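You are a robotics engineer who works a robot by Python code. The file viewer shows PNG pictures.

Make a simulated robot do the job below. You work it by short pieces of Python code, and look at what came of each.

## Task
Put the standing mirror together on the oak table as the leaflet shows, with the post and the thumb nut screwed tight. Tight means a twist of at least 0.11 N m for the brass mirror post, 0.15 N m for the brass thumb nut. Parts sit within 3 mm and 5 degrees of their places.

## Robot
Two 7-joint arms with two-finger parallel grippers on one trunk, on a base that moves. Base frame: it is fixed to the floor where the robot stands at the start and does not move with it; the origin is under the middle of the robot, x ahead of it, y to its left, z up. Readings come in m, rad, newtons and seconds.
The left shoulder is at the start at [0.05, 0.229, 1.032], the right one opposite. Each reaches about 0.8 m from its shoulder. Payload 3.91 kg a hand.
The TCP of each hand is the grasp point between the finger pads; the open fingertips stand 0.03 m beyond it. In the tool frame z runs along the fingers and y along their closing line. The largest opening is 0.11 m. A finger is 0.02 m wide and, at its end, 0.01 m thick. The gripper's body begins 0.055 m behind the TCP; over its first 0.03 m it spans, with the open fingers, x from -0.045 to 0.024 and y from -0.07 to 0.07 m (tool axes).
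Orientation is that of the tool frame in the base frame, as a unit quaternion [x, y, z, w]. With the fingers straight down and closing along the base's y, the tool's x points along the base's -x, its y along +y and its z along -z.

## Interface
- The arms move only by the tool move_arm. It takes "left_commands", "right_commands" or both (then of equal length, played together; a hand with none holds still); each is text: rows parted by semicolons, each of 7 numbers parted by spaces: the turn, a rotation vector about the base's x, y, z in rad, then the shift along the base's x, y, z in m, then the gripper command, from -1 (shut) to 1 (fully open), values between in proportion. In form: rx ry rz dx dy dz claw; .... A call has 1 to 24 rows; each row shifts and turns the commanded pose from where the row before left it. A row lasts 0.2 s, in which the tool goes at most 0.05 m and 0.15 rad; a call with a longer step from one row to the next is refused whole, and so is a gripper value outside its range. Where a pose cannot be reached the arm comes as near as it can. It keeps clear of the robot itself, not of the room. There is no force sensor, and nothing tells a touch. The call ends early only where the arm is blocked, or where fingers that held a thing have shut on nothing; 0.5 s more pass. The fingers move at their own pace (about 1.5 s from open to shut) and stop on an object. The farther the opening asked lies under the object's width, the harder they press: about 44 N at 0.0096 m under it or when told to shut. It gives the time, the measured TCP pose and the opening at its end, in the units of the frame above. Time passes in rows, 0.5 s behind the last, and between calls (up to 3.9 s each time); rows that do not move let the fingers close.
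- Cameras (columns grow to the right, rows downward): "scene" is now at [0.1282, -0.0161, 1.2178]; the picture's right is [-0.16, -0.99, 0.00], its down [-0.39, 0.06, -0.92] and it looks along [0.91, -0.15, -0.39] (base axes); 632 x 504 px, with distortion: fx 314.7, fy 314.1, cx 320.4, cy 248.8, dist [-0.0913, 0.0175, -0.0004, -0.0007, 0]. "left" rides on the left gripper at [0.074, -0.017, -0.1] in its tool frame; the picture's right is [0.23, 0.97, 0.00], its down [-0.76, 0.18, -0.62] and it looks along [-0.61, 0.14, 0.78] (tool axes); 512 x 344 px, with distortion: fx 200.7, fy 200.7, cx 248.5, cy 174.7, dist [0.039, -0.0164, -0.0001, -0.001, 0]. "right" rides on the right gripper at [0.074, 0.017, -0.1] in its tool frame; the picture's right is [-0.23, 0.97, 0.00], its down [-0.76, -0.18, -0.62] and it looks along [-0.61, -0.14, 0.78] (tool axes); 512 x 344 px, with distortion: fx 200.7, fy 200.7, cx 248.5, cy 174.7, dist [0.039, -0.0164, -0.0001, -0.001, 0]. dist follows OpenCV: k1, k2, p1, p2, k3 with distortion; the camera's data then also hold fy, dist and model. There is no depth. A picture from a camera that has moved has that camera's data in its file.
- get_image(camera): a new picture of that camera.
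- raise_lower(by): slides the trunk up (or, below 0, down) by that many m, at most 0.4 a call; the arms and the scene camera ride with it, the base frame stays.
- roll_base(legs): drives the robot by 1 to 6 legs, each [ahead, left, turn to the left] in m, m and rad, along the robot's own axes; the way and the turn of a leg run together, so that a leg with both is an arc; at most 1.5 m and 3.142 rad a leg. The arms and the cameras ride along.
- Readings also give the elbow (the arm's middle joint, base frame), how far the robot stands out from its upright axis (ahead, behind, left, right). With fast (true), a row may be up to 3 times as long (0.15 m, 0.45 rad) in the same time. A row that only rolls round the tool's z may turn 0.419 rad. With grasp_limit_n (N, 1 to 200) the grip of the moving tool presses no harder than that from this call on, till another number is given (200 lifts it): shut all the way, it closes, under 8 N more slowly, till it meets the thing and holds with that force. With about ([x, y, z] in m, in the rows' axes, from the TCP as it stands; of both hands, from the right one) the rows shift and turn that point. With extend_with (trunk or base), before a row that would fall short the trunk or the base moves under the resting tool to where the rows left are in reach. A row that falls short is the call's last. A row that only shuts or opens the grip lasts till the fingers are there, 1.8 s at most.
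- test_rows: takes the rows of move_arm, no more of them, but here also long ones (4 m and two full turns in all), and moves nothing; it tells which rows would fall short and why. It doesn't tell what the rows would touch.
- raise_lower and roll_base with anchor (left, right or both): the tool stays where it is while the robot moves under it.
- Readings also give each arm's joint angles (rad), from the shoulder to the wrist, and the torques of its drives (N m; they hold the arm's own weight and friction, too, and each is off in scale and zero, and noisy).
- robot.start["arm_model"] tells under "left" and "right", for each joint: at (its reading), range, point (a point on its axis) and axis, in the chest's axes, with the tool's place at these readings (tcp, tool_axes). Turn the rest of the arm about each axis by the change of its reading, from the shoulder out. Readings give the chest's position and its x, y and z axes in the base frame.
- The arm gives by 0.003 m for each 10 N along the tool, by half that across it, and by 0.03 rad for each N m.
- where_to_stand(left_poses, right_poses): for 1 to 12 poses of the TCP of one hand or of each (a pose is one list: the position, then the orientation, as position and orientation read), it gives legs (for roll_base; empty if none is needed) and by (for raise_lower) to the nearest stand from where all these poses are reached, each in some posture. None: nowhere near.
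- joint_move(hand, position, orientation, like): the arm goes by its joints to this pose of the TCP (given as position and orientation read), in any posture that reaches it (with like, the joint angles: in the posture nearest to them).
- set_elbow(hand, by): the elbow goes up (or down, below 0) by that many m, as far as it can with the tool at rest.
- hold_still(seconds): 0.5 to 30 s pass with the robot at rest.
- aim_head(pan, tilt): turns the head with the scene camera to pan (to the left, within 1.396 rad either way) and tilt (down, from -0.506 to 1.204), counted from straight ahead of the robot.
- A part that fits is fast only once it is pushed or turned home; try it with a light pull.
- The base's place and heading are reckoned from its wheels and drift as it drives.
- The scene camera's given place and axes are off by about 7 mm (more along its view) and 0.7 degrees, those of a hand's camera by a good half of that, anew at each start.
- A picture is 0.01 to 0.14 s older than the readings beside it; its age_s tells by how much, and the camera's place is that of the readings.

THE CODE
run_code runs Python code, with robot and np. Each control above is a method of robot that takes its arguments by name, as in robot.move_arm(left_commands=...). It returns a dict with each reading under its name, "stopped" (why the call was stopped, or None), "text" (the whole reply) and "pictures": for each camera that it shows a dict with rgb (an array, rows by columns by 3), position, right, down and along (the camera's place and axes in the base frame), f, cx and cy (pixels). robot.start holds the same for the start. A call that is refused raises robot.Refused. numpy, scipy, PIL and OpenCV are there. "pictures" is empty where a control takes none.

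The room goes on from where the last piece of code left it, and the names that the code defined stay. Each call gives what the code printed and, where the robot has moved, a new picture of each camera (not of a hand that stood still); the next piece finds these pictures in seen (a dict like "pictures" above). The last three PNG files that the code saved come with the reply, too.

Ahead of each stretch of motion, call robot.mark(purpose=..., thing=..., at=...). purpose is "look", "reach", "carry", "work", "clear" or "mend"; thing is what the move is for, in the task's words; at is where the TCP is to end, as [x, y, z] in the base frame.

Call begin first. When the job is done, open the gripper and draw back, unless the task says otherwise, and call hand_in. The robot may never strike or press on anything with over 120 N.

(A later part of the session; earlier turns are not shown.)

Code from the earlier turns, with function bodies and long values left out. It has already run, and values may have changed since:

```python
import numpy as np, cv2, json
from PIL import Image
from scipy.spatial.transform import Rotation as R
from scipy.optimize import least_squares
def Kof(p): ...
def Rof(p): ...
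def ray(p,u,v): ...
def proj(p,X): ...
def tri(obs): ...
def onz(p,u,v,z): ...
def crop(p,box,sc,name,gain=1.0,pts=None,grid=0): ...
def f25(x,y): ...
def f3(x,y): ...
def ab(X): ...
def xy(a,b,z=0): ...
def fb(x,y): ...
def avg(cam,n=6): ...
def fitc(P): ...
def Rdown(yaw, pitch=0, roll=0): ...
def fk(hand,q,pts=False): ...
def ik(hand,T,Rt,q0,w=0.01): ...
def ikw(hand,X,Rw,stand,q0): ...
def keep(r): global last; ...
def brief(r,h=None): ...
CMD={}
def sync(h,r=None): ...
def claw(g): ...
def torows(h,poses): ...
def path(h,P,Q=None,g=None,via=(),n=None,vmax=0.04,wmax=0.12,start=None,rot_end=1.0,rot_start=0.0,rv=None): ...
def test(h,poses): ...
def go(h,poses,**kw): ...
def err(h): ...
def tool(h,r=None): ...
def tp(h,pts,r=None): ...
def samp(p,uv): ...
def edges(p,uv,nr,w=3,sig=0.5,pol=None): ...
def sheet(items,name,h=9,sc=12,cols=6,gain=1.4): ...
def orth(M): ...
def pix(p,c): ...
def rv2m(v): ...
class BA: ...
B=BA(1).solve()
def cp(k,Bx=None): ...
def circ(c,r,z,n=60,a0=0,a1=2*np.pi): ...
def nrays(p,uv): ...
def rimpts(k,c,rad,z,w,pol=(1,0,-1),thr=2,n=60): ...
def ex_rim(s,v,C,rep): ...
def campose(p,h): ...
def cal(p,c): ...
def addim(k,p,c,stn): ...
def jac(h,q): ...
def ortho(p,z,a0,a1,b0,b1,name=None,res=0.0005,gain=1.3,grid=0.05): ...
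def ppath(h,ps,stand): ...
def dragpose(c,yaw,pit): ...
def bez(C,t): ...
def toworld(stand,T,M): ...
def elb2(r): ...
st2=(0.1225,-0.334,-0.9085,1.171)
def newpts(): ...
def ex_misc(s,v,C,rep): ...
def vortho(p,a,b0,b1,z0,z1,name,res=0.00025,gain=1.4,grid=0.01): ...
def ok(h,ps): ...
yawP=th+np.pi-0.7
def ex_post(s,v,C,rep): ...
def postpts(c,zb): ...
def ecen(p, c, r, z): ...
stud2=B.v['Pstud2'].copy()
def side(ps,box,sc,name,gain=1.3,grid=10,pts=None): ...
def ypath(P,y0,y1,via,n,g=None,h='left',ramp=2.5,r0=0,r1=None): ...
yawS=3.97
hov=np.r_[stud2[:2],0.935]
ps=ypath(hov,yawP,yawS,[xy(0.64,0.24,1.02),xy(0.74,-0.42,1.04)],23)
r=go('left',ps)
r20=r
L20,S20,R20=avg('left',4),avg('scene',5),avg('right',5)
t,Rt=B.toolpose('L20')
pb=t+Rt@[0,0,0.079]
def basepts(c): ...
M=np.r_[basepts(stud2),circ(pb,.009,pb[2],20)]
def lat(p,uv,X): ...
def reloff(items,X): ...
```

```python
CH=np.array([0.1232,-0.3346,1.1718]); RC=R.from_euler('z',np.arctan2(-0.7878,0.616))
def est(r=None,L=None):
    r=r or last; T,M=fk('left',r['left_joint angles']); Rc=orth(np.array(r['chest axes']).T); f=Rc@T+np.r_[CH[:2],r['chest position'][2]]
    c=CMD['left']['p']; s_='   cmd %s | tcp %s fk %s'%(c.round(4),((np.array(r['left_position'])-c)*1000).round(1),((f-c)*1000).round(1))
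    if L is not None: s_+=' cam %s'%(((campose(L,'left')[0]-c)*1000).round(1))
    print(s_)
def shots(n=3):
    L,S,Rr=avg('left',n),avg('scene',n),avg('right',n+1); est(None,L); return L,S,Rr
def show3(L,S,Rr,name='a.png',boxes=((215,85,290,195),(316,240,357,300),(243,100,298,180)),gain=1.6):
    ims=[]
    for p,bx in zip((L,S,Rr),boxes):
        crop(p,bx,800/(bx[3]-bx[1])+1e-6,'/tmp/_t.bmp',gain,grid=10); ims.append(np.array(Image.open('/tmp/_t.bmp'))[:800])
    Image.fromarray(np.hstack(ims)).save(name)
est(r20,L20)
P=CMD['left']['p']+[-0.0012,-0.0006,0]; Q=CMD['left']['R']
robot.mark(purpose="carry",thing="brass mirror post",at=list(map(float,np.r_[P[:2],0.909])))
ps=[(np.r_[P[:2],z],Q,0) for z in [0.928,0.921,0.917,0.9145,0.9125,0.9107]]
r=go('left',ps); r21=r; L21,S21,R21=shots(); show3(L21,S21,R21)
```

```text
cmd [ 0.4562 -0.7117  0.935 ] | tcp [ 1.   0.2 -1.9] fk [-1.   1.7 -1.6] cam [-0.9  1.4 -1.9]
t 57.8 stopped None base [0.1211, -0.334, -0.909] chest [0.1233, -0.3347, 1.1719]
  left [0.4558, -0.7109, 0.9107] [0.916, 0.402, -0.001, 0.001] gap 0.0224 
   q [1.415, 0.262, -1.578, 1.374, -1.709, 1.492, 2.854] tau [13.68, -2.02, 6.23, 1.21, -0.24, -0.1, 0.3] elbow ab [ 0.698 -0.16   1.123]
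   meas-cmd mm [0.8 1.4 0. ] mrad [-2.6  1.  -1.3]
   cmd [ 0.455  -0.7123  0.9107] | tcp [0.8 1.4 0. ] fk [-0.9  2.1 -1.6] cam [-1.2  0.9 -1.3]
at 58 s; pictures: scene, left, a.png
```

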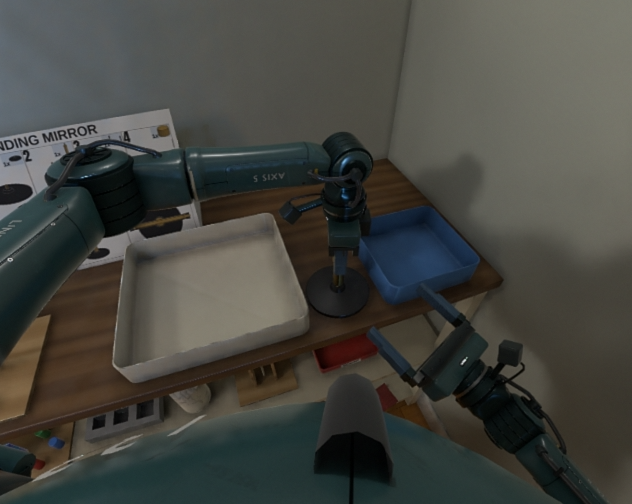

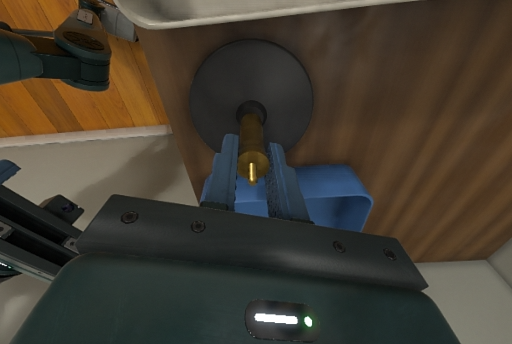

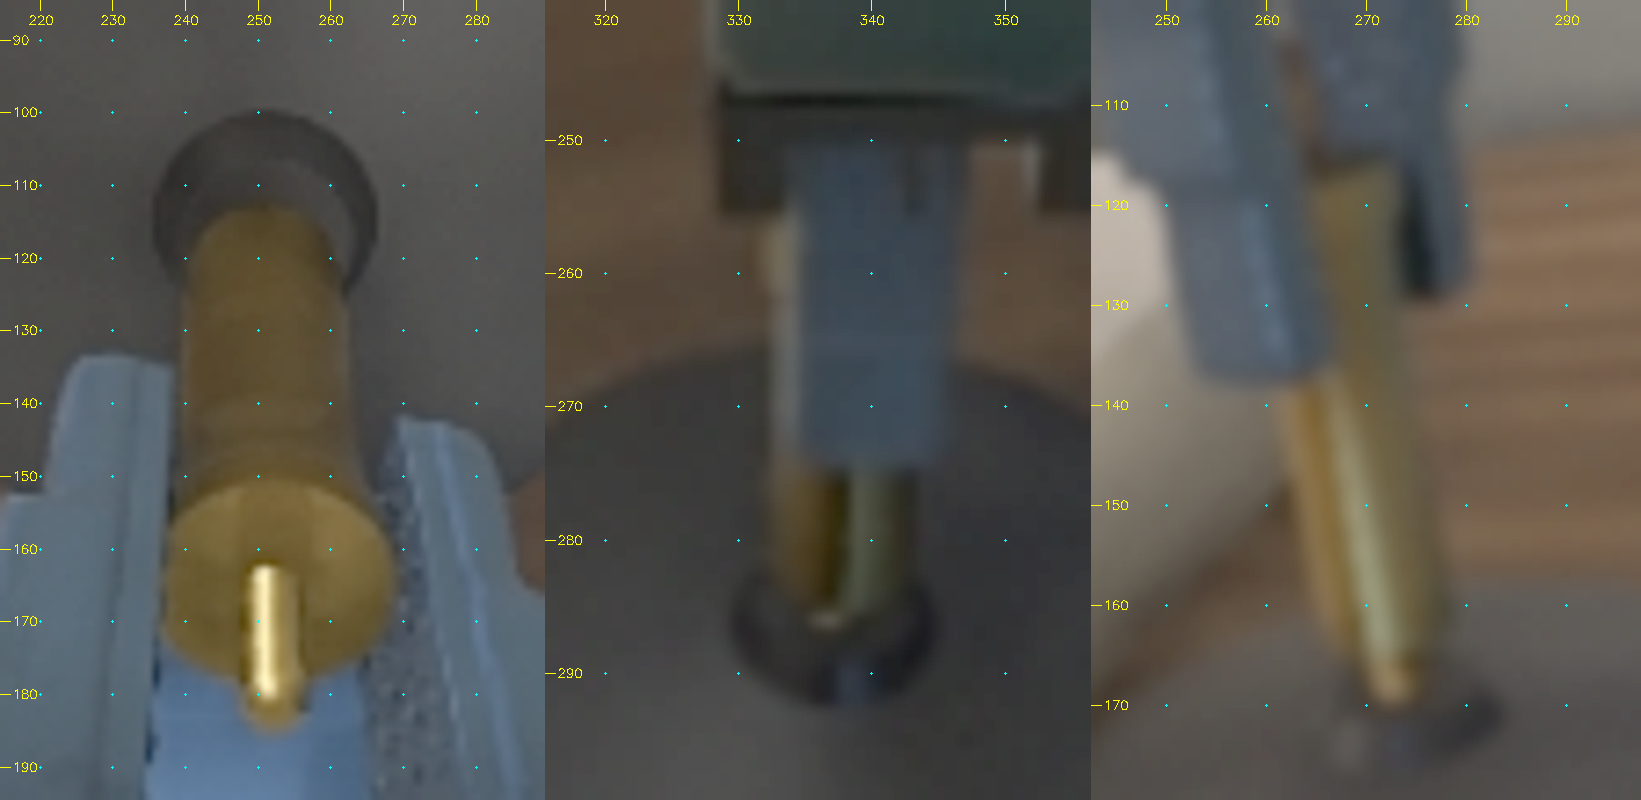

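```python
ps=[(np.r_[P[:2],z],Q,0) for z in [0.908,0.906,0.9045]]
r=go('left',ps); r22=r; L22,S22,R22=shots(); show3(L22,S22,R22)
```

```text
t 58.7 stopped None base [0.1211, -0.334, -0.909] chest [0.1232, -0.3347, 1.1719]
  left [0.4559, -0.712, 0.9048] [0.916, 0.402, -0.001, 0.002] gap 0.0224 
   q [1.407, 0.26, -1.583, 1.368, -1.716, 1.482, 2.85] tau [13.27, -1.41, 5.51, 0.89, -0.2, -0.1, 0.23] elbow ab [ 0.696 -0.162  1.121]
   meas-cmd mm [0.9 0.3 0.3] mrad [-4.5  0.2 -1.3]
   cmd [ 0.455  -0.7123  0.9045] | tcp [0.9 0.3 0.3] fk [-0.6  1.6 -0.7] cam [-0.8  0.5 -1.8]
at 59 s; pictures: scene, left, a.png
```

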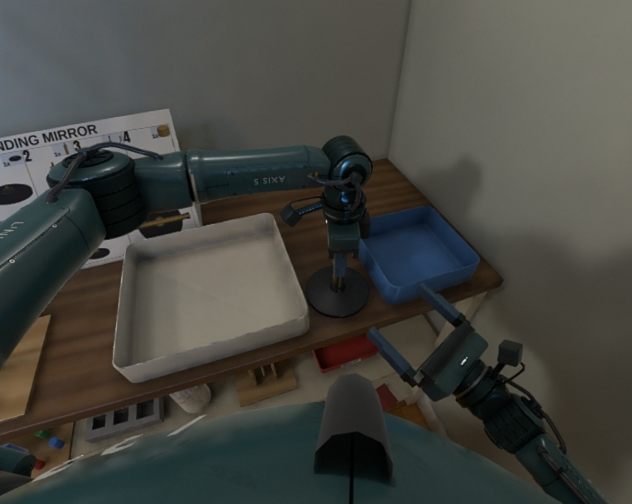

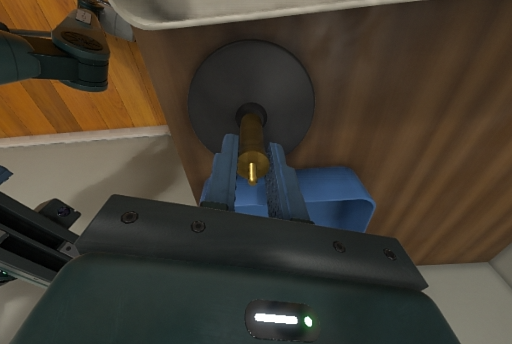

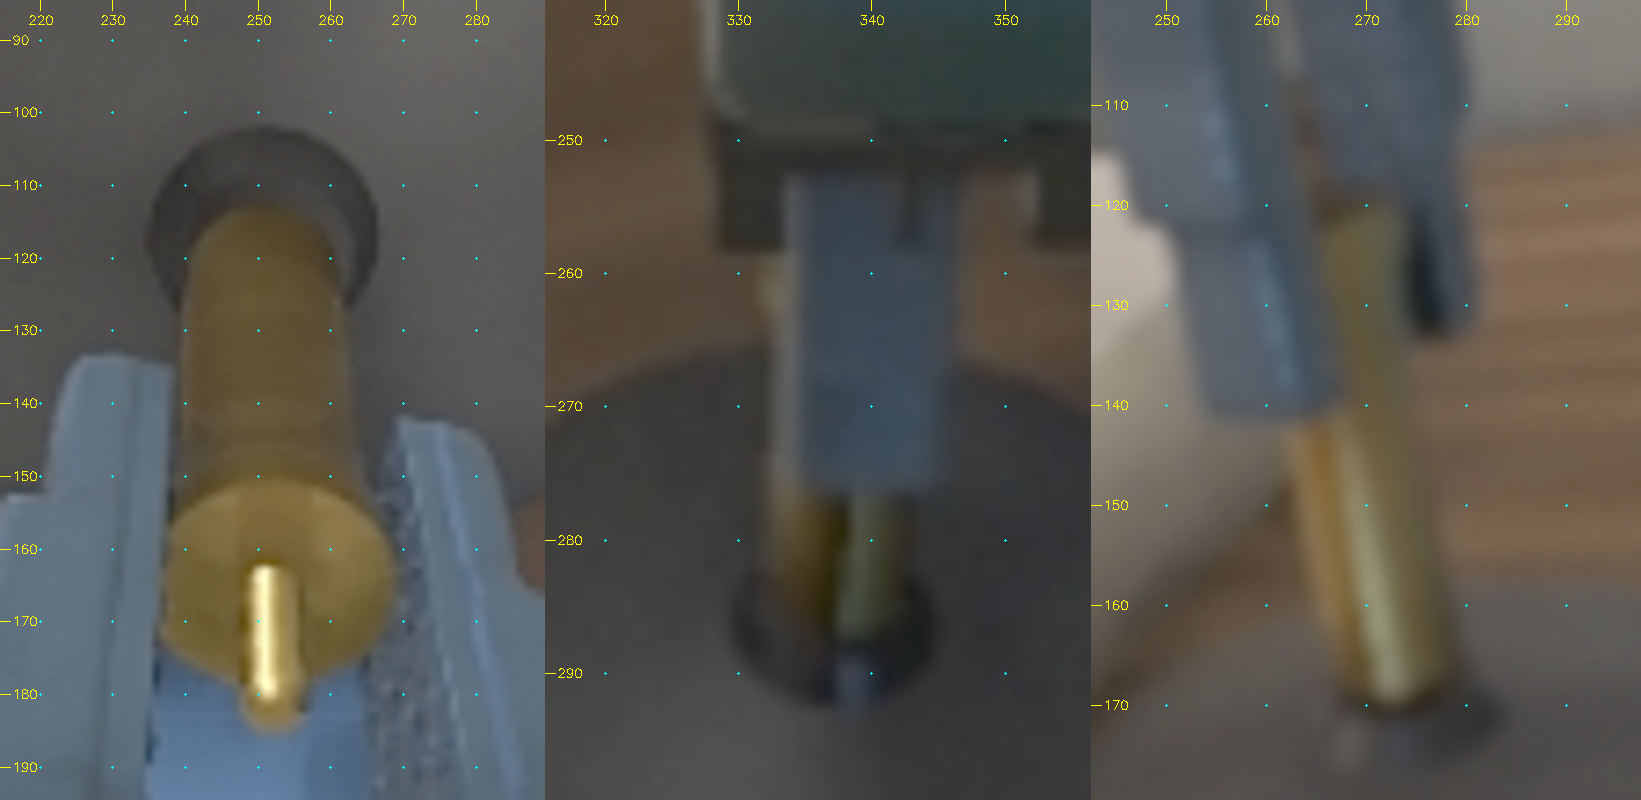

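```python
def discfit(L,c=None,zr=0.8035,rad=0.0655,show=None):
    p=cal(L,'left'); c=np.array(stud2[:2] if c is None else c,float); rr=rad
    for w in (4,2):
        uv=proj(p,circ(c,rr,zr,180)); tg=np.roll(uv,-1,0)-np.roll(uv,1,0); nr=np.c_[tg[:,1],-tg[:,0]]; nr/=np.linalg.norm(nr,axis=1)[:,None]; nr*=np.sign(((uv-uv.mean(0))*nr).sum(1))[:,None]
        e,gm,d=edges(p,uv,nr,w,0.6,(1,0.2,-0.8)); okk=(gm>2)&(np.abs(d)<w-.15)&~((uv[:,1]>125)&(np.abs(uv[:,0]-252)<45))
        D=nrays(p,e[okk])@p['_R'].T; X=p['position']+D*((zr-p['position'][2])/D[:,2])[:,None]
        o=least_squares(lambda x:np.linalg.norm(X[:,:2]-x[:2],axis=1)-x[2],np.r_[c,rr],loss='cauchy',f_scale=3e-4,x_scale=1e-3); c,rr=o.x[:2],o.x[2]
    k=rad/rr; cen=p['position']+(np.r_[c,zr]-p['position'])*k; t=campose(L,'left')[0]
    print('   disc: n',okk.sum(),'r %.2f'%(rr*1000),'centre',c.round(4),' tool-disc mm',((t-cen)*1000).round(2),'=> tcp z %.4f'%(zr+t[2]-cen[2]))
    return c
for L in (L20,L21,L22): discfit(L)
ps=[(np.r_[P[:2],z],Q,0) for z in [0.9028,0.9012]]
r=go('left',ps); r23=r; L23,S23,R23=shots(); show3(L23,S23,R23); discfit(L23)
```

```text
disc: n 119 r 65.39 centre [ 0.4544 -0.7115]  tool-disc mm [  1.06   1.31 129.95] => tcp z 0.9334
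   disc: n 126 r 65.76 centre [ 0.454  -0.7128]  tool-disc mm [ -0.3    1.11 105.06] => tcp z 0.9086
   disc: n 126 r 65.43 centre [ 0.4543 -0.7127]  tool-disc mm [-0.04  0.96 99.44] => tcp z 0.9029
t 59.3 stopped None base [0.1211, -0.334, -0.909] chest [0.123, -0.3344, 1.172]
  left [0.455, -0.712, 0.9028] [0.915, 0.403, -0.002, 0.001] gap 0.0224 
   q [1.405, 0.258, -1.583, 1.363, -1.716, 1.48, 2.848] tau [11.21, -2.0, 4.47, 0.63, -0.24, -0.18, 0.21] elbow ab [ 0.695 -0.162  1.121]
   meas-cmd mm [-0.   0.3  1.6] mrad [-3.4  2.9  1.3]
   cmd [ 0.455  -0.7123  0.9012] | tcp [-0.   0.3  1.6] fk [-0.5  0.9  1.8] cam [-0.3  1.5  1.4]
   disc: n 127 r 65.81 centre [ 0.4543 -0.7118]  tool-disc mm [ 0.22  0.71 98.14] => tcp z 0.9016
at 59 s; pictures: scene, a.png
```

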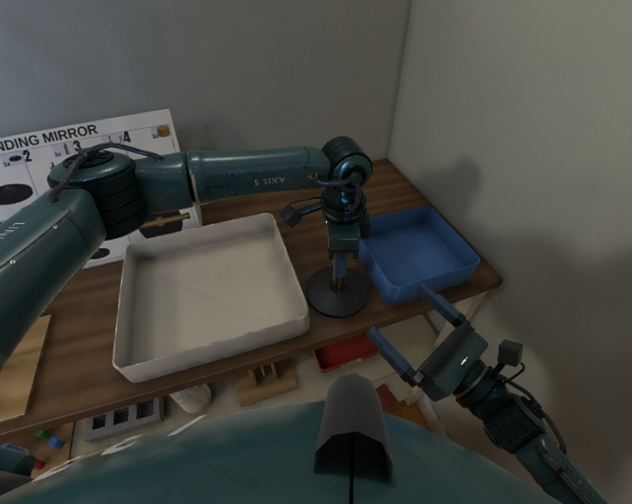

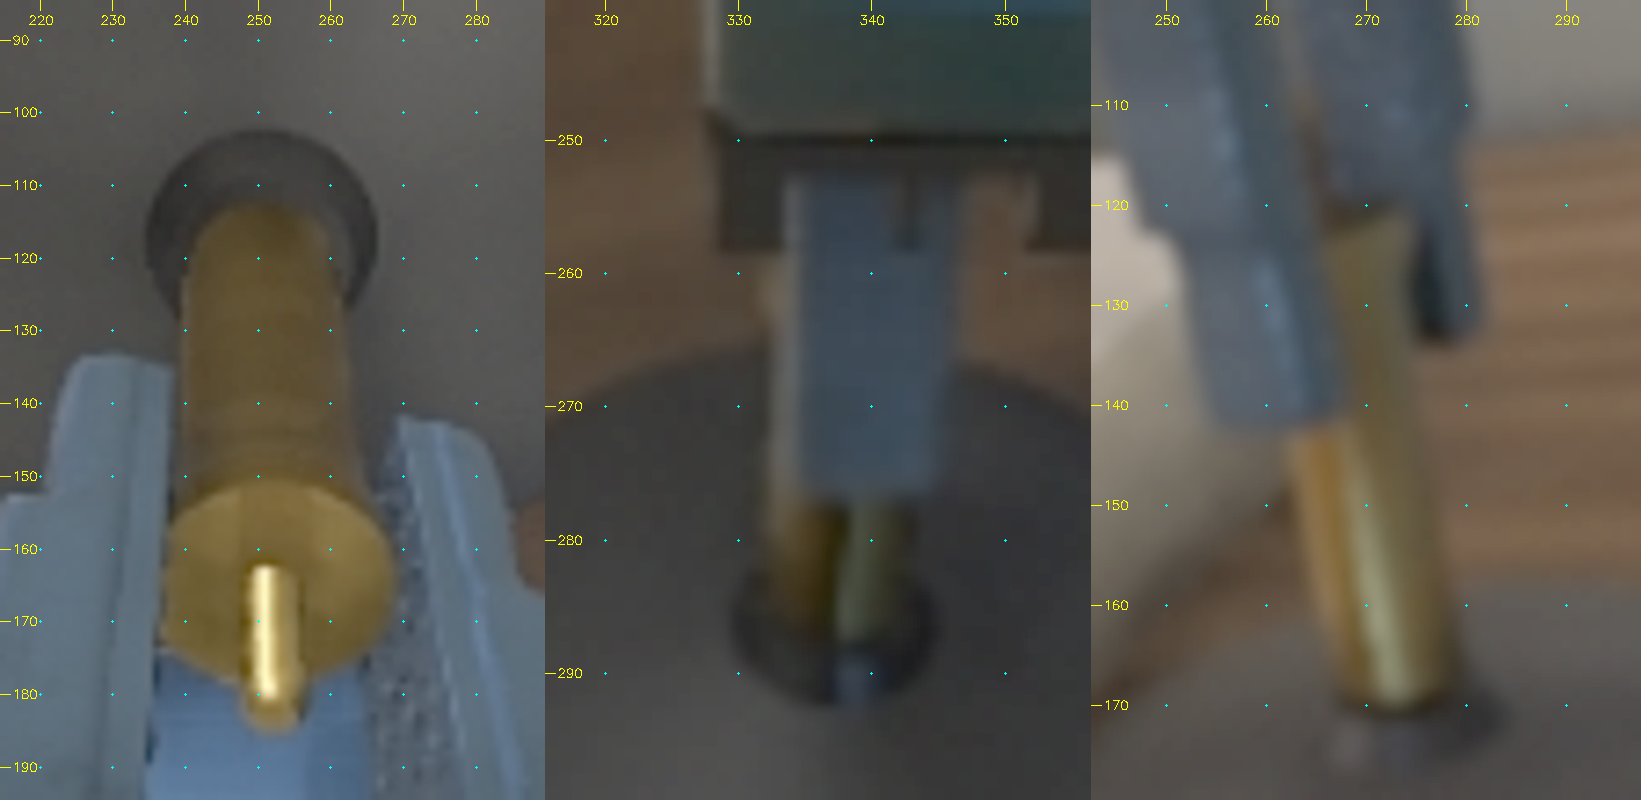

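```python
def turn(ang,dz=0,n=None,g=None,dxy=(0,0),**kw):
    n=n or int(np.ceil(abs(ang)/0.38)); P0,Q0=CMD['left']['p'],CMD['left']['R']; g=CMD['left']['g'] if g is None else g
    ps=[(P0+np.r_[dxy,dz]*(i+1)/n,R.from_euler('z',ang*(i+1)/n)*Q0,g) for i in range(n)]
    return go('left',ps,**kw)
robot.mark(purpose="work",thing="brass mirror post",at=list(map(float,np.r_[P[:2],0.899])))
try:
    r=turn(-2.8,-0.0008,grasp_limit_n=22); r24=r; L24,S24,R24=shots(); show3(L24,S24,R24); discfit(L24)
except robot.Refused as e: print(e)
```

```text
t 61.4 stopped None base [0.1211, -0.334, -0.909] chest [0.1231, -0.3341, 1.1719]
  left [0.456, -0.7107, 0.9028] [-0.554, 0.833, 0.001, 0.001] gap 0.0227 
   q [1.452, 0.255, -1.656, 1.36, -1.656, 1.438, 0.056] tau [12.69, -2.41, 5.06, 0.93, -0.25, -0.8, 0.16] elbow ab [ 0.695 -0.166  1.135]
   meas-cmd mm [1.  1.6 2.4] mrad [ 2.8 -0.6  3.8]
   cmd [ 0.455  -0.7123  0.9004] | tcp [1.  1.6 2.4] fk [-0.1  2.   1.5] cam [3.1 2.5 1.8]
   disc: n 127 r 65.93 centre [ 0.4582 -0.7084]  tool-disc mm [-0.   -0.91 97.35] => tcp z 0.9008
at 61 s; pictures: scene, left, a.png
```

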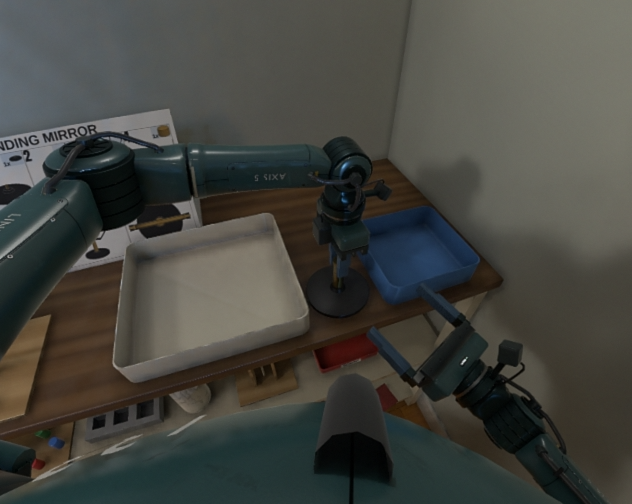

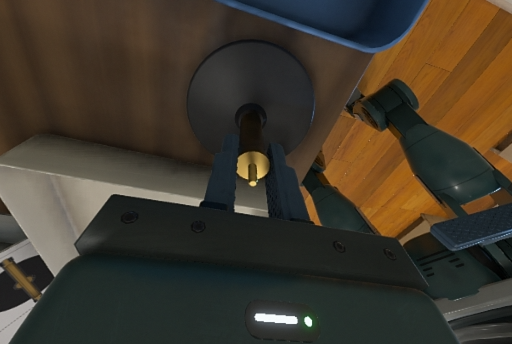

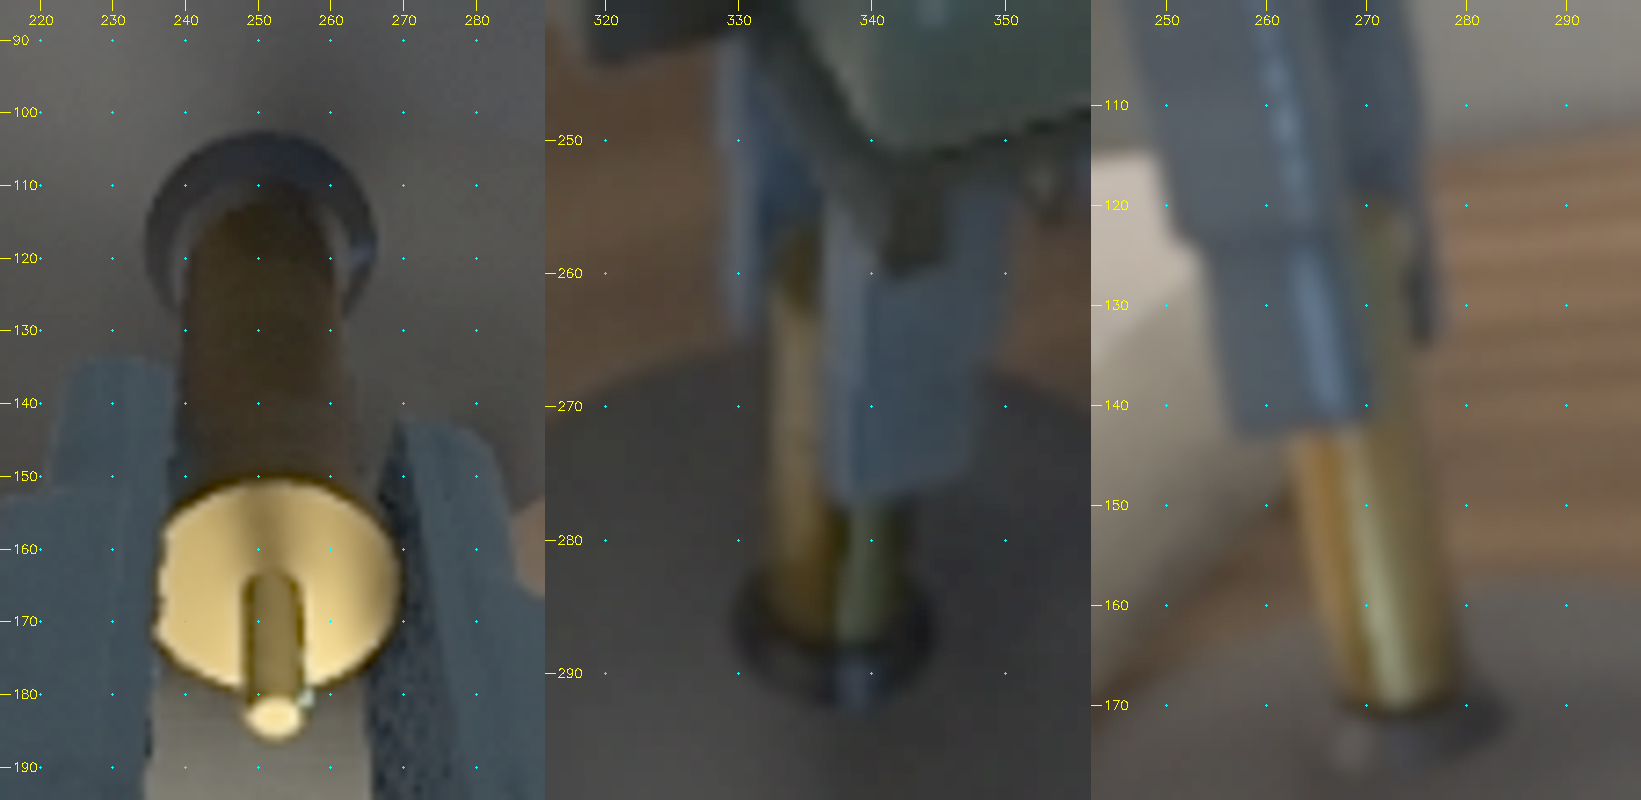

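```python
r=turn(-2.9,-0.0008); r25=r; L25,S25,R25=shots(); show3(L25,S25,R25); discfit(L25)
side([R23,R24,R25],(258,150,288,180),17,'b.png',1.8)
```

```text
t 63.5 stopped None base [0.1211, -0.334, -0.909] chest [0.1232, -0.3345, 1.1719]
  left [0.4565, -0.7122, 0.9011] [0.76, 0.65, -0.001, 0.003] gap 0.0227 
   q [1.482, 0.253, -1.7, 1.367, -1.628, 1.4, -2.84] tau [12.03, -1.21, 4.35, 1.3, 0.11, -0.06, 0.14] elbow ab [ 0.697 -0.164  1.143]
   meas-cmd mm [1.5 0.1 1.5] mrad [-5.9 -2.4  3.5]
   cmd [ 0.455  -0.7123  0.8996] | tcp [1.5 0.1 1.5] fk [-1.1  1.2  2.4] cam [0.6 0.  0.8]
   disc: n 127 r 65.55 centre [ 0.456  -0.7132]  tool-disc mm [-0.35  0.83 96.76] => tcp z 0.9003
at 63 s; pictures: scene, left, a.png, b.png
```

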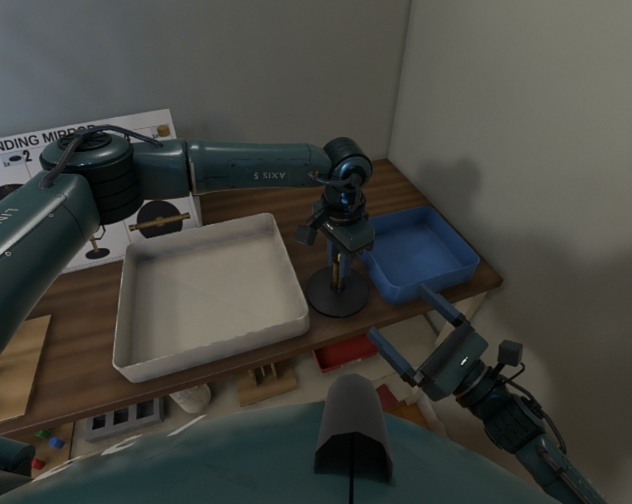

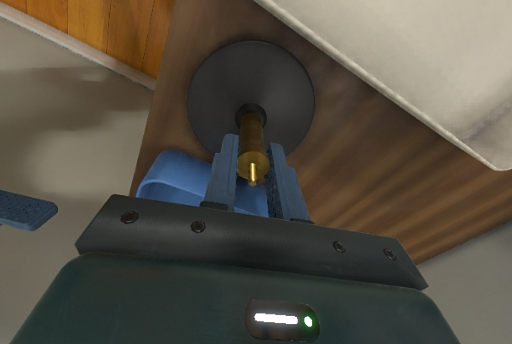

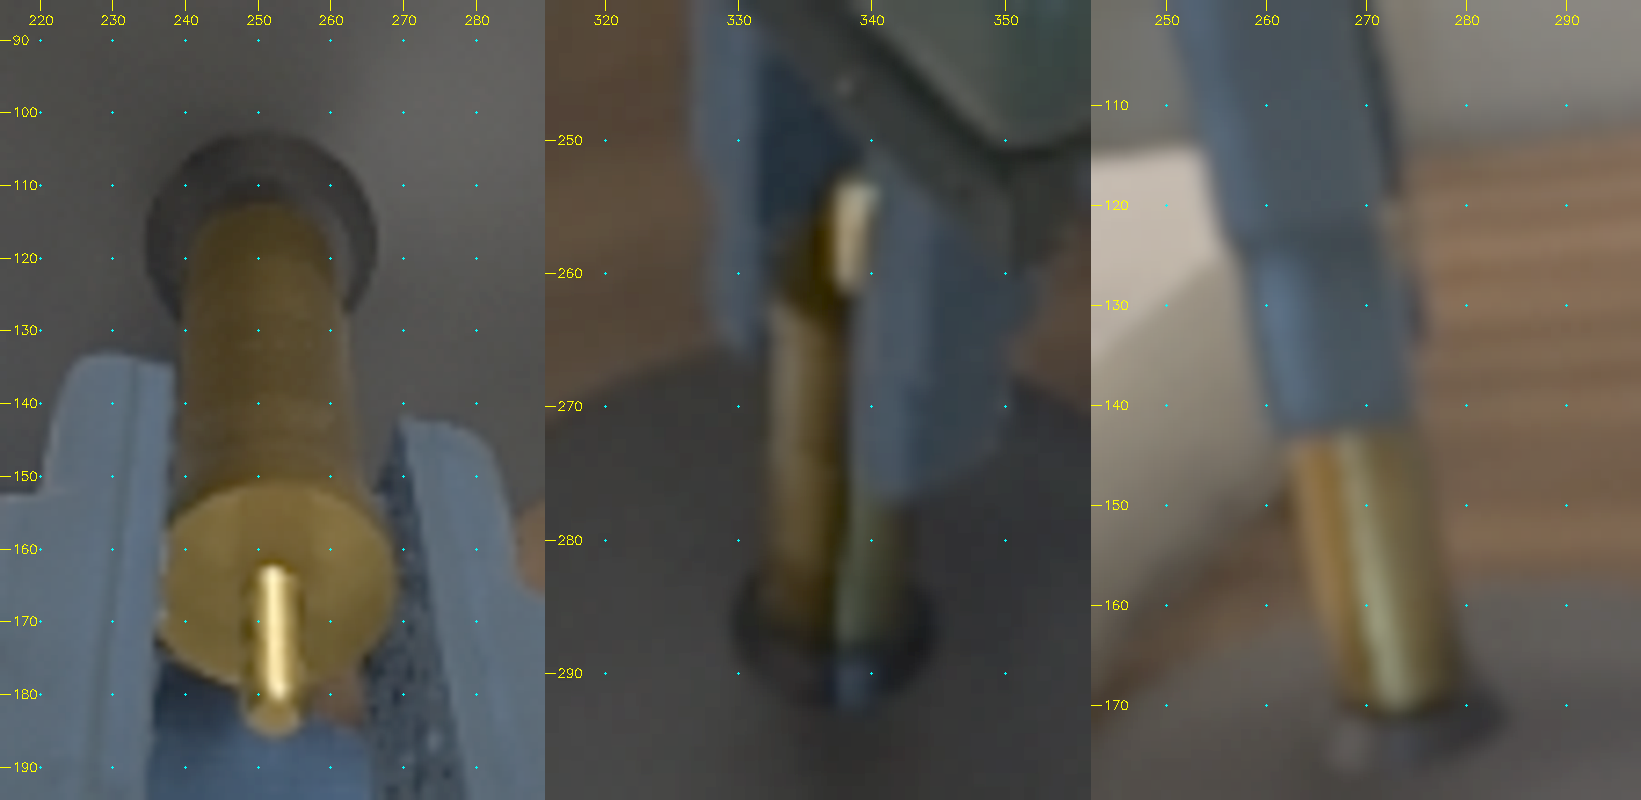

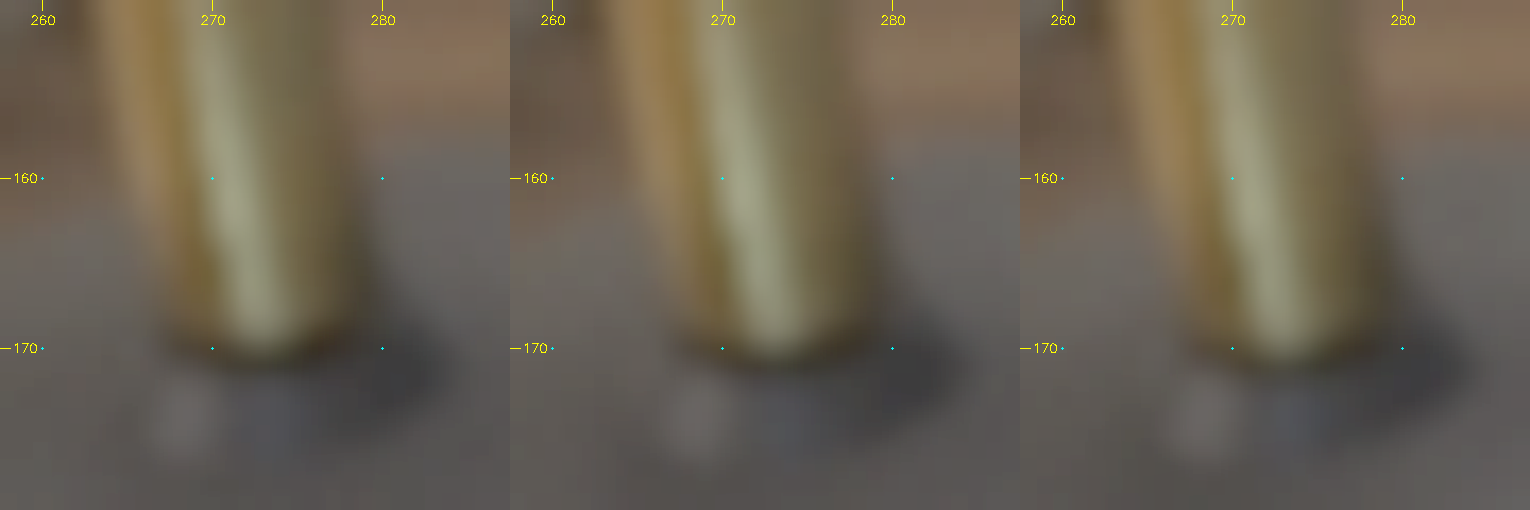

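```python
def rewind(ang,gopen,n=None,**kw):
    n=n or int(np.ceil(abs(ang)/0.41)); P0,Q0=CMD['left']['p'],CMD['left']['R']
    ps=[(P0,Q0,gopen)]+[(P0,R.from_euler('z',ang*(i+1)/n)*Q0,gopen) for i in range(n)]
    return ps
r=go('left',[(CMD['left']['p'],CMD['left']['R'],0.038)]); assert r['left_finger_gap']>0.03
r=go('left',rewind(5.7,0.038)[1:]); r26=r; L26,S26,R26=shots(); discfit(L26)
r=go('left',[(CMD['left']['p'],CMD['left']['R'],0.0)]); assert r['left_finger_gap']<0.024
r=turn(-1.9,-0.0015); r27=r; L27,S27,R27=shots(); show3(L27,S27,R27); discfit(L27)
side([R25,R26,R27],(258,150,288,180),17,'b.png',1.8)
```

```text
t 64.0 stopped None base [0.1211, -0.334, -0.909] chest [0.1232, -0.3346, 1.1718]
  left [0.4562, -0.7118, 0.8996] [0.761, 0.649, -0.001, 0.003] gap 0.0373 
   q [1.478, 0.255, -1.703, 1.37, -1.632, 1.396, -2.836] tau [13.09, -1.0, 5.16, 0.87, -0.12, -0.08, 0.28] elbow ab [ 0.696 -0.166  1.142]
   meas-cmd mm [1.2 0.5 0. ] mrad [-5.9 -2.4  0.7]
t 67.3 stopped None base [0.1211, -0.334, -0.909] chest [0.1231, -0.3346, 1.1717]
  left [0.4566, -0.7119, 0.8993] [0.914, 0.406, 0.0, 0.001] gap 0.0373 
   q [1.414, 0.258, -1.606, 1.365, -1.707, 1.464, 2.861] tau [13.15, -1.74, 5.35, 0.79, 0.03, 0.03, 0.3] elbow ab [ 0.698 -0.162  1.124]
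   meas-cmd mm [ 1.6  0.4 -0.3] mrad [-1.8 -0.8  7.6]
   cmd [ 0.455  -0.7123  0.8996] | tcp [ 1.6  0.4 -0.3] fk [-0.5  1.7  0.1] cam [-1.   3.6 -0.1]
   disc: n 126 r 65.93 centre [ 0.454  -0.7105]  tool-disc mm [-0.15  1.36 94.71] => tcp z 0.8982
t 68.4 stopped None base [0.1211, -0.334, -0.909] chest [0.1232, -0.3346, 1.1717]
  left [0.4559, -0.7112, 0.8992] [0.915, 0.403, -0.001, 0.001] gap 0.0231 
   q [1.414, 0.258, -1.606, 1.363, -1.705, 1.464, 2.852] tau [13.67, -2.25, 5.3, 1.07, -0.09, 0.04, 0.31] elbow ab [ 0.698 -0.162  1.124]
   meas-cmd mm [ 0.9  1.1 -0.4] mrad [-2.6  1.   1.3]
t 69.9 stopped None base [0.1211, -0.334, -0.909] chest [0.1232, -0.3342, 1.1717]
  left [0.4559, -0.7107, 0.8988] [0.859, -0.511, -0.001, -0.001] gap 0.0231 
   q [1.443, 0.253, -1.653, 1.358, -1.665, 1.436, 0.948] tau [12.19, -2.63, 4.88, 0.7, -0.11, -0.46, 0.23] elbow ab [ 0.695 -0.165  1.133]
   meas-cmd mm [0.9 1.6 0.7] mrad [ 2.7  0.7 -1.7]
   cmd [ 0.455  -0.7123  0.8981] | tcp [0.9 1.6 0.7] fk [-0.8  1.9  0.4] cam [1.1 2.9 0.7]
   disc: n 128 r 65.82 centre [ 0.455  -0.7085]  tool-disc mm [ 0.82 -0.66 94.35] => tcp z 0.8978
at 70 s; pictures: scene, left, a.png, b.png
```

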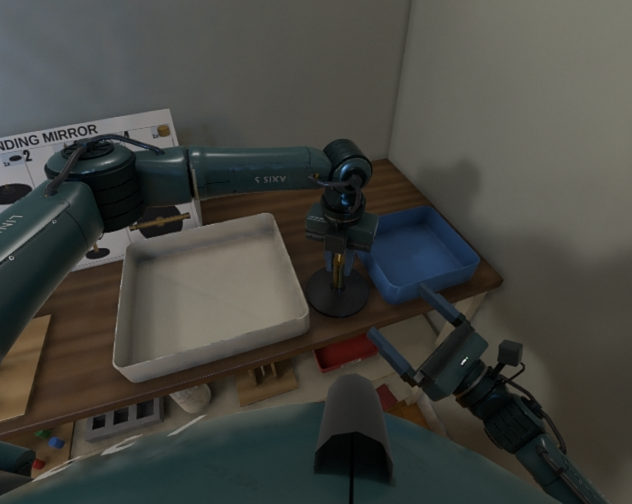

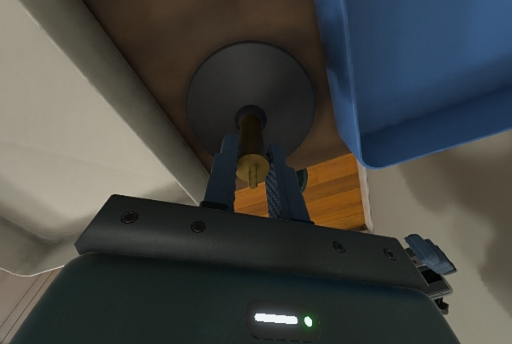

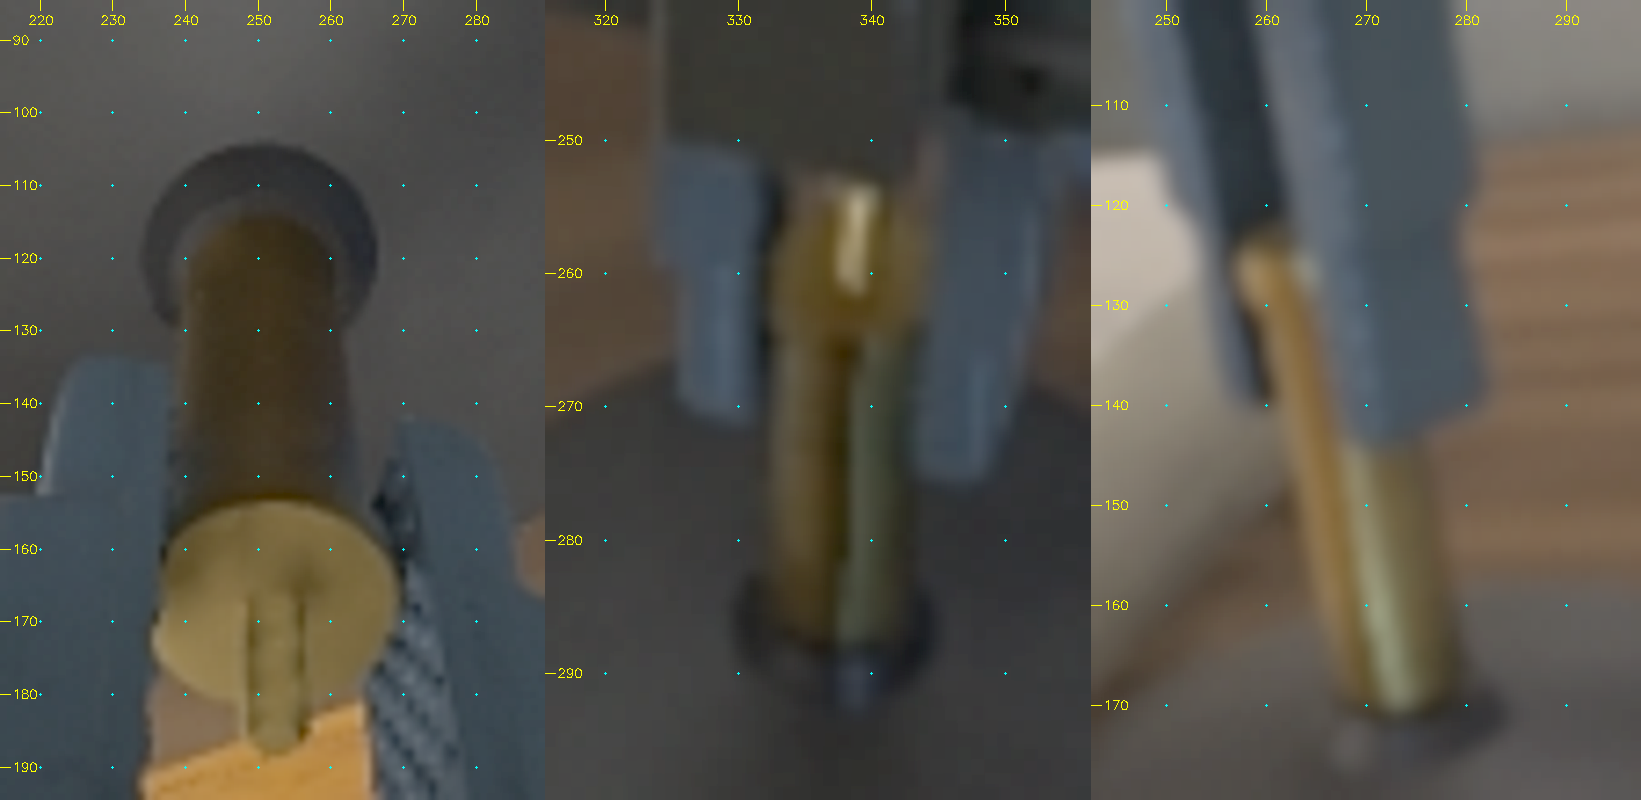

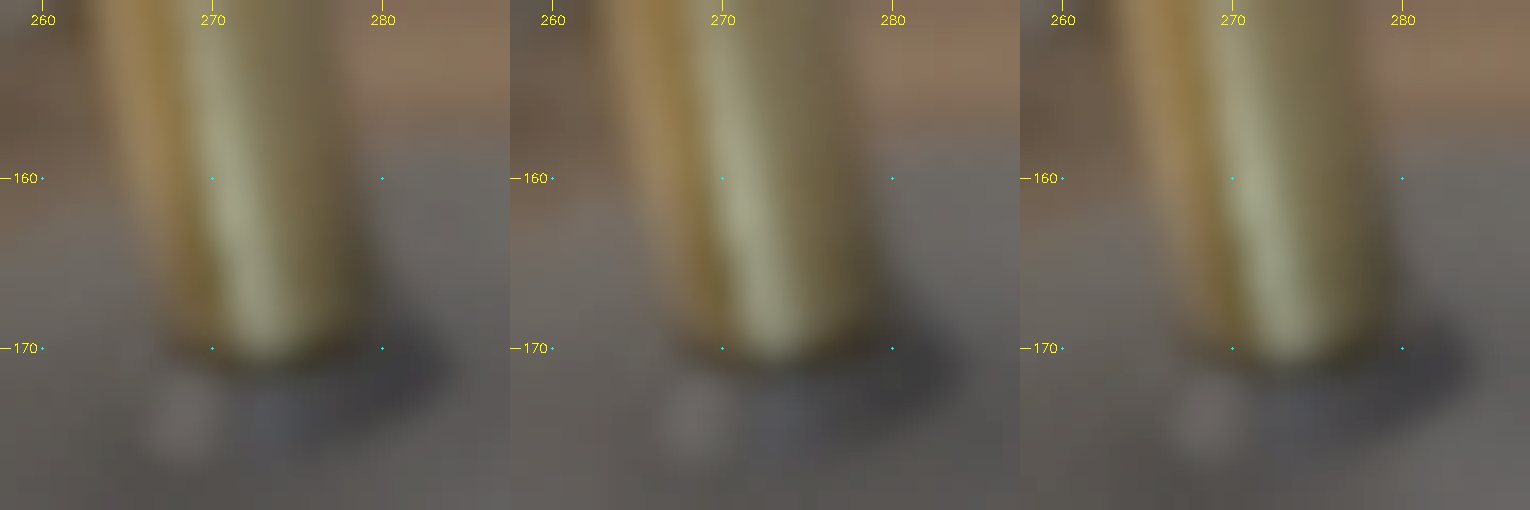

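```python
r=turn(-1.9,-0.0006); r28=r; L28,S28,R28=shots(); discfit(L28)
if r['left_joint torques'][6]>0.05:
    r=turn(-1.9,-0.0005); r29=r; L29,S29,R29=shots(); discfit(L29)
    show3(L29,S29,R29); side([R27,R28,R29],(258,150,288,180),17,'b.png',1.8)
```

```text
t 71.3 stopped None base [0.1211, -0.334, -0.909] chest [0.1232, -0.3343, 1.1717]
  left [0.4562, -0.7107, 0.8993] [-0.085, 0.996, 0.002, 0.002] gap 0.0231 
   q [1.466, 0.25, -1.688, 1.356, -1.642, 1.414, -0.944] tau [12.8, -2.18, 5.26, 1.01, -0.01, -0.75, 0.23] elbow ab [ 0.698 -0.166  1.138]
   meas-cmd mm [1.2 1.6 1.8] mrad [ 4.3 -3.6  0.3]
   cmd [ 0.455  -0.7123  0.8975] | tcp [1.2 1.6 1.8] fk [0.2 1.5 0.7] cam [2.  1.2 0.8]
   disc: n 127 r 65.85 centre [ 0.4587 -0.7103]  tool-disc mm [-1.26 -0.6  93.72] => tcp z 0.8972
t 72.6 stopped None base [0.1211, -0.334, -0.909] chest [0.1231, -0.3341, 1.1717]
  left [0.4558, -0.711, 0.8989] [0.761, 0.649, 0.0, 0.001] gap 0.0231 
   q [1.482, 0.25, -1.712, 1.36, -1.625, 1.391, -2.843] tau [11.99, -2.79, 4.62, 0.41, -0.17, -0.48, 0.18] elbow ab [ 0.696 -0.164  1.141]
   meas-cmd mm [0.8 1.3 1.9] mrad [-1.5 -1.3  0.7]
   cmd [ 0.455  -0.7123  0.897 ] | tcp [0.8 1.3 1.9] fk [-0.1  1.   1.3] cam [0.1 0.3 0.7]
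   disc: n 128 r 65.78 centre [ 0.4552 -0.7134]  tool-disc mm [-0.06  1.01 93.34] => tcp z 0.8968
at 73 s; pictures: scene, left, a.png, b.png
```

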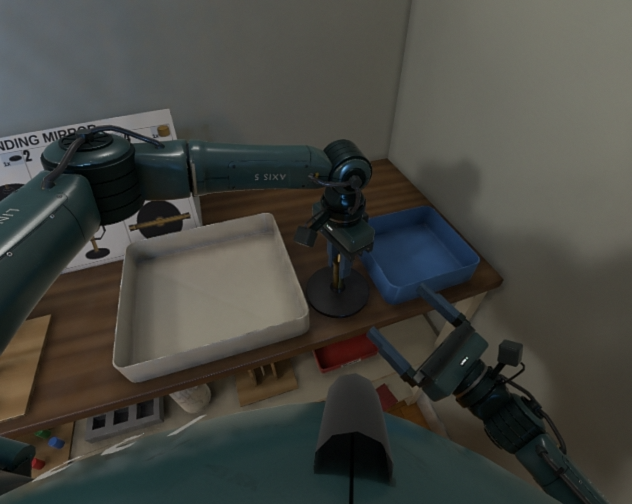

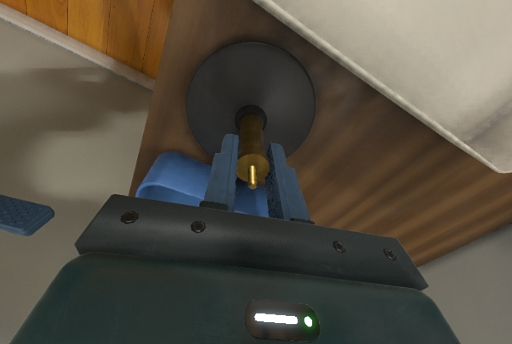

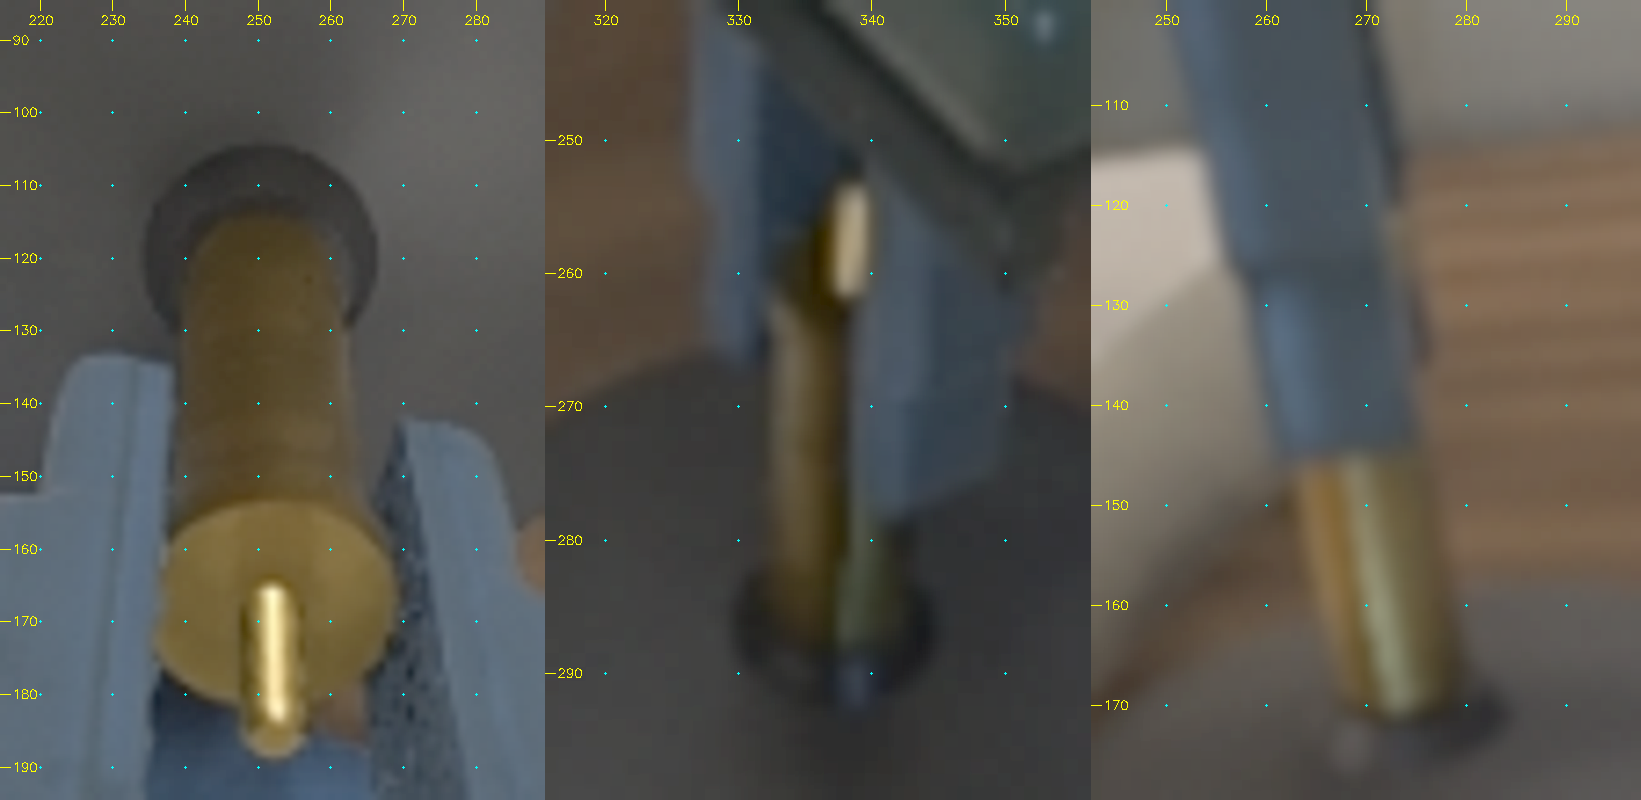

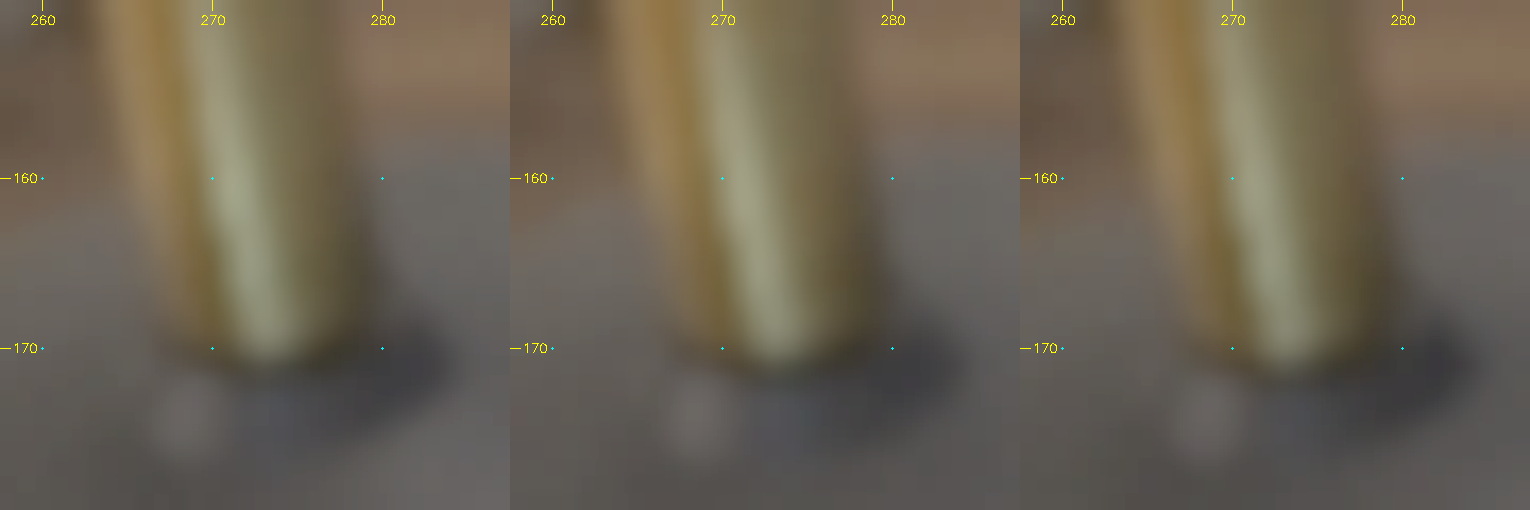

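```python
P0,Q0=CMD['left']['p'],CMD['left']['R']
r=go('left',[(P0,Q0,0.038)]); assert r['left_finger_gap']>0.03
ps=rewind(5.7,0.038)[1:]; ps.append((ps[-1][0],ps[-1][1],0.0))
r=go('left',ps); r30=r; L30,S30,R30=shots(); discfit(L30); assert r['left_finger_gap']<0.024
r=turn(-1.5,-0.0013); r31=r; L31,S31,R31=shots(); show3(L31,S31,R31); discfit(L31)
```

```text
t 73.2 stopped None base [0.1211, -0.334, -0.909] chest [0.1232, -0.3345, 1.1716]
  left [0.456, -0.712, 0.8967] [0.761, 0.649, 0.0, 0.002] gap 0.038 
   q [1.48, 0.251, -1.712, 1.361, -1.627, 1.389, -2.845] tau [13.17, -1.71, 5.3, 0.79, -0.19, -0.11, 0.36] elbow ab [ 0.699 -0.164  1.14 ]
   meas-cmd mm [ 1.   0.3 -0.3] mrad [-3.  -2.6  0.7]
t 77.4 stopped None base [0.1211, -0.334, -0.909] chest [0.1241, -0.336, 1.1698]
  left [0.4559, -0.7119, 0.8969] [0.914, 0.406, 0.001, 0.002] gap 0.0229 
   q [1.41, 0.257, -1.607, 1.363, -1.712, 1.463, 2.859] tau [13.11, -2.08, 5.43, 0.66, -0.03, 0.01, 0.22] elbow ab [ 0.696 -0.164  1.119]
   meas-cmd mm [ 0.9  0.4 -0.1] mrad [-2.9 -3.4  7.6]
   cmd [ 0.455  -0.7123  0.897 ] | tcp [ 0.9  0.4 -0.1] fk [-0.3  1.9 -1.4] cam [ 0.2  1.3 -1.5]
   disc: n 128 r 65.50 centre [ 0.4547 -0.712 ]  tool-disc mm [ 0.54  1.04 92.06] => tcp z 0.8956
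t 78.7 stopped None base [0.1211, -0.334, -0.909] chest [0.124, -0.3359, 1.1698]
  left [0.4564, -0.7103, 0.8955] [0.943, -0.332, 0.0, 0.002] gap 0.023 
   q [1.436, 0.258, -1.646, 1.363, -1.677, 1.433, 1.349] tau [12.42, -1.3, 4.85, 1.23, 0.0, -0.18, 0.29] elbow ab [ 0.697 -0.161  1.126]
   meas-cmd mm [ 1.4  2.  -0.2] mrad [-3.8  1.3 -5.4]
   cmd [ 0.455  -0.7123  0.8957] | tcp [ 1.4  2.  -0.2] fk [ 0.   1.8 -0.2] cam [1.3 2.7 0.2]
   disc: n 128 r 65.73 centre [ 0.4549 -0.7094]  tool-disc mm [ 1.12 -0.15 91.66] => tcp z 0.8952
at 79 s; pictures: scene, left, a.png
```

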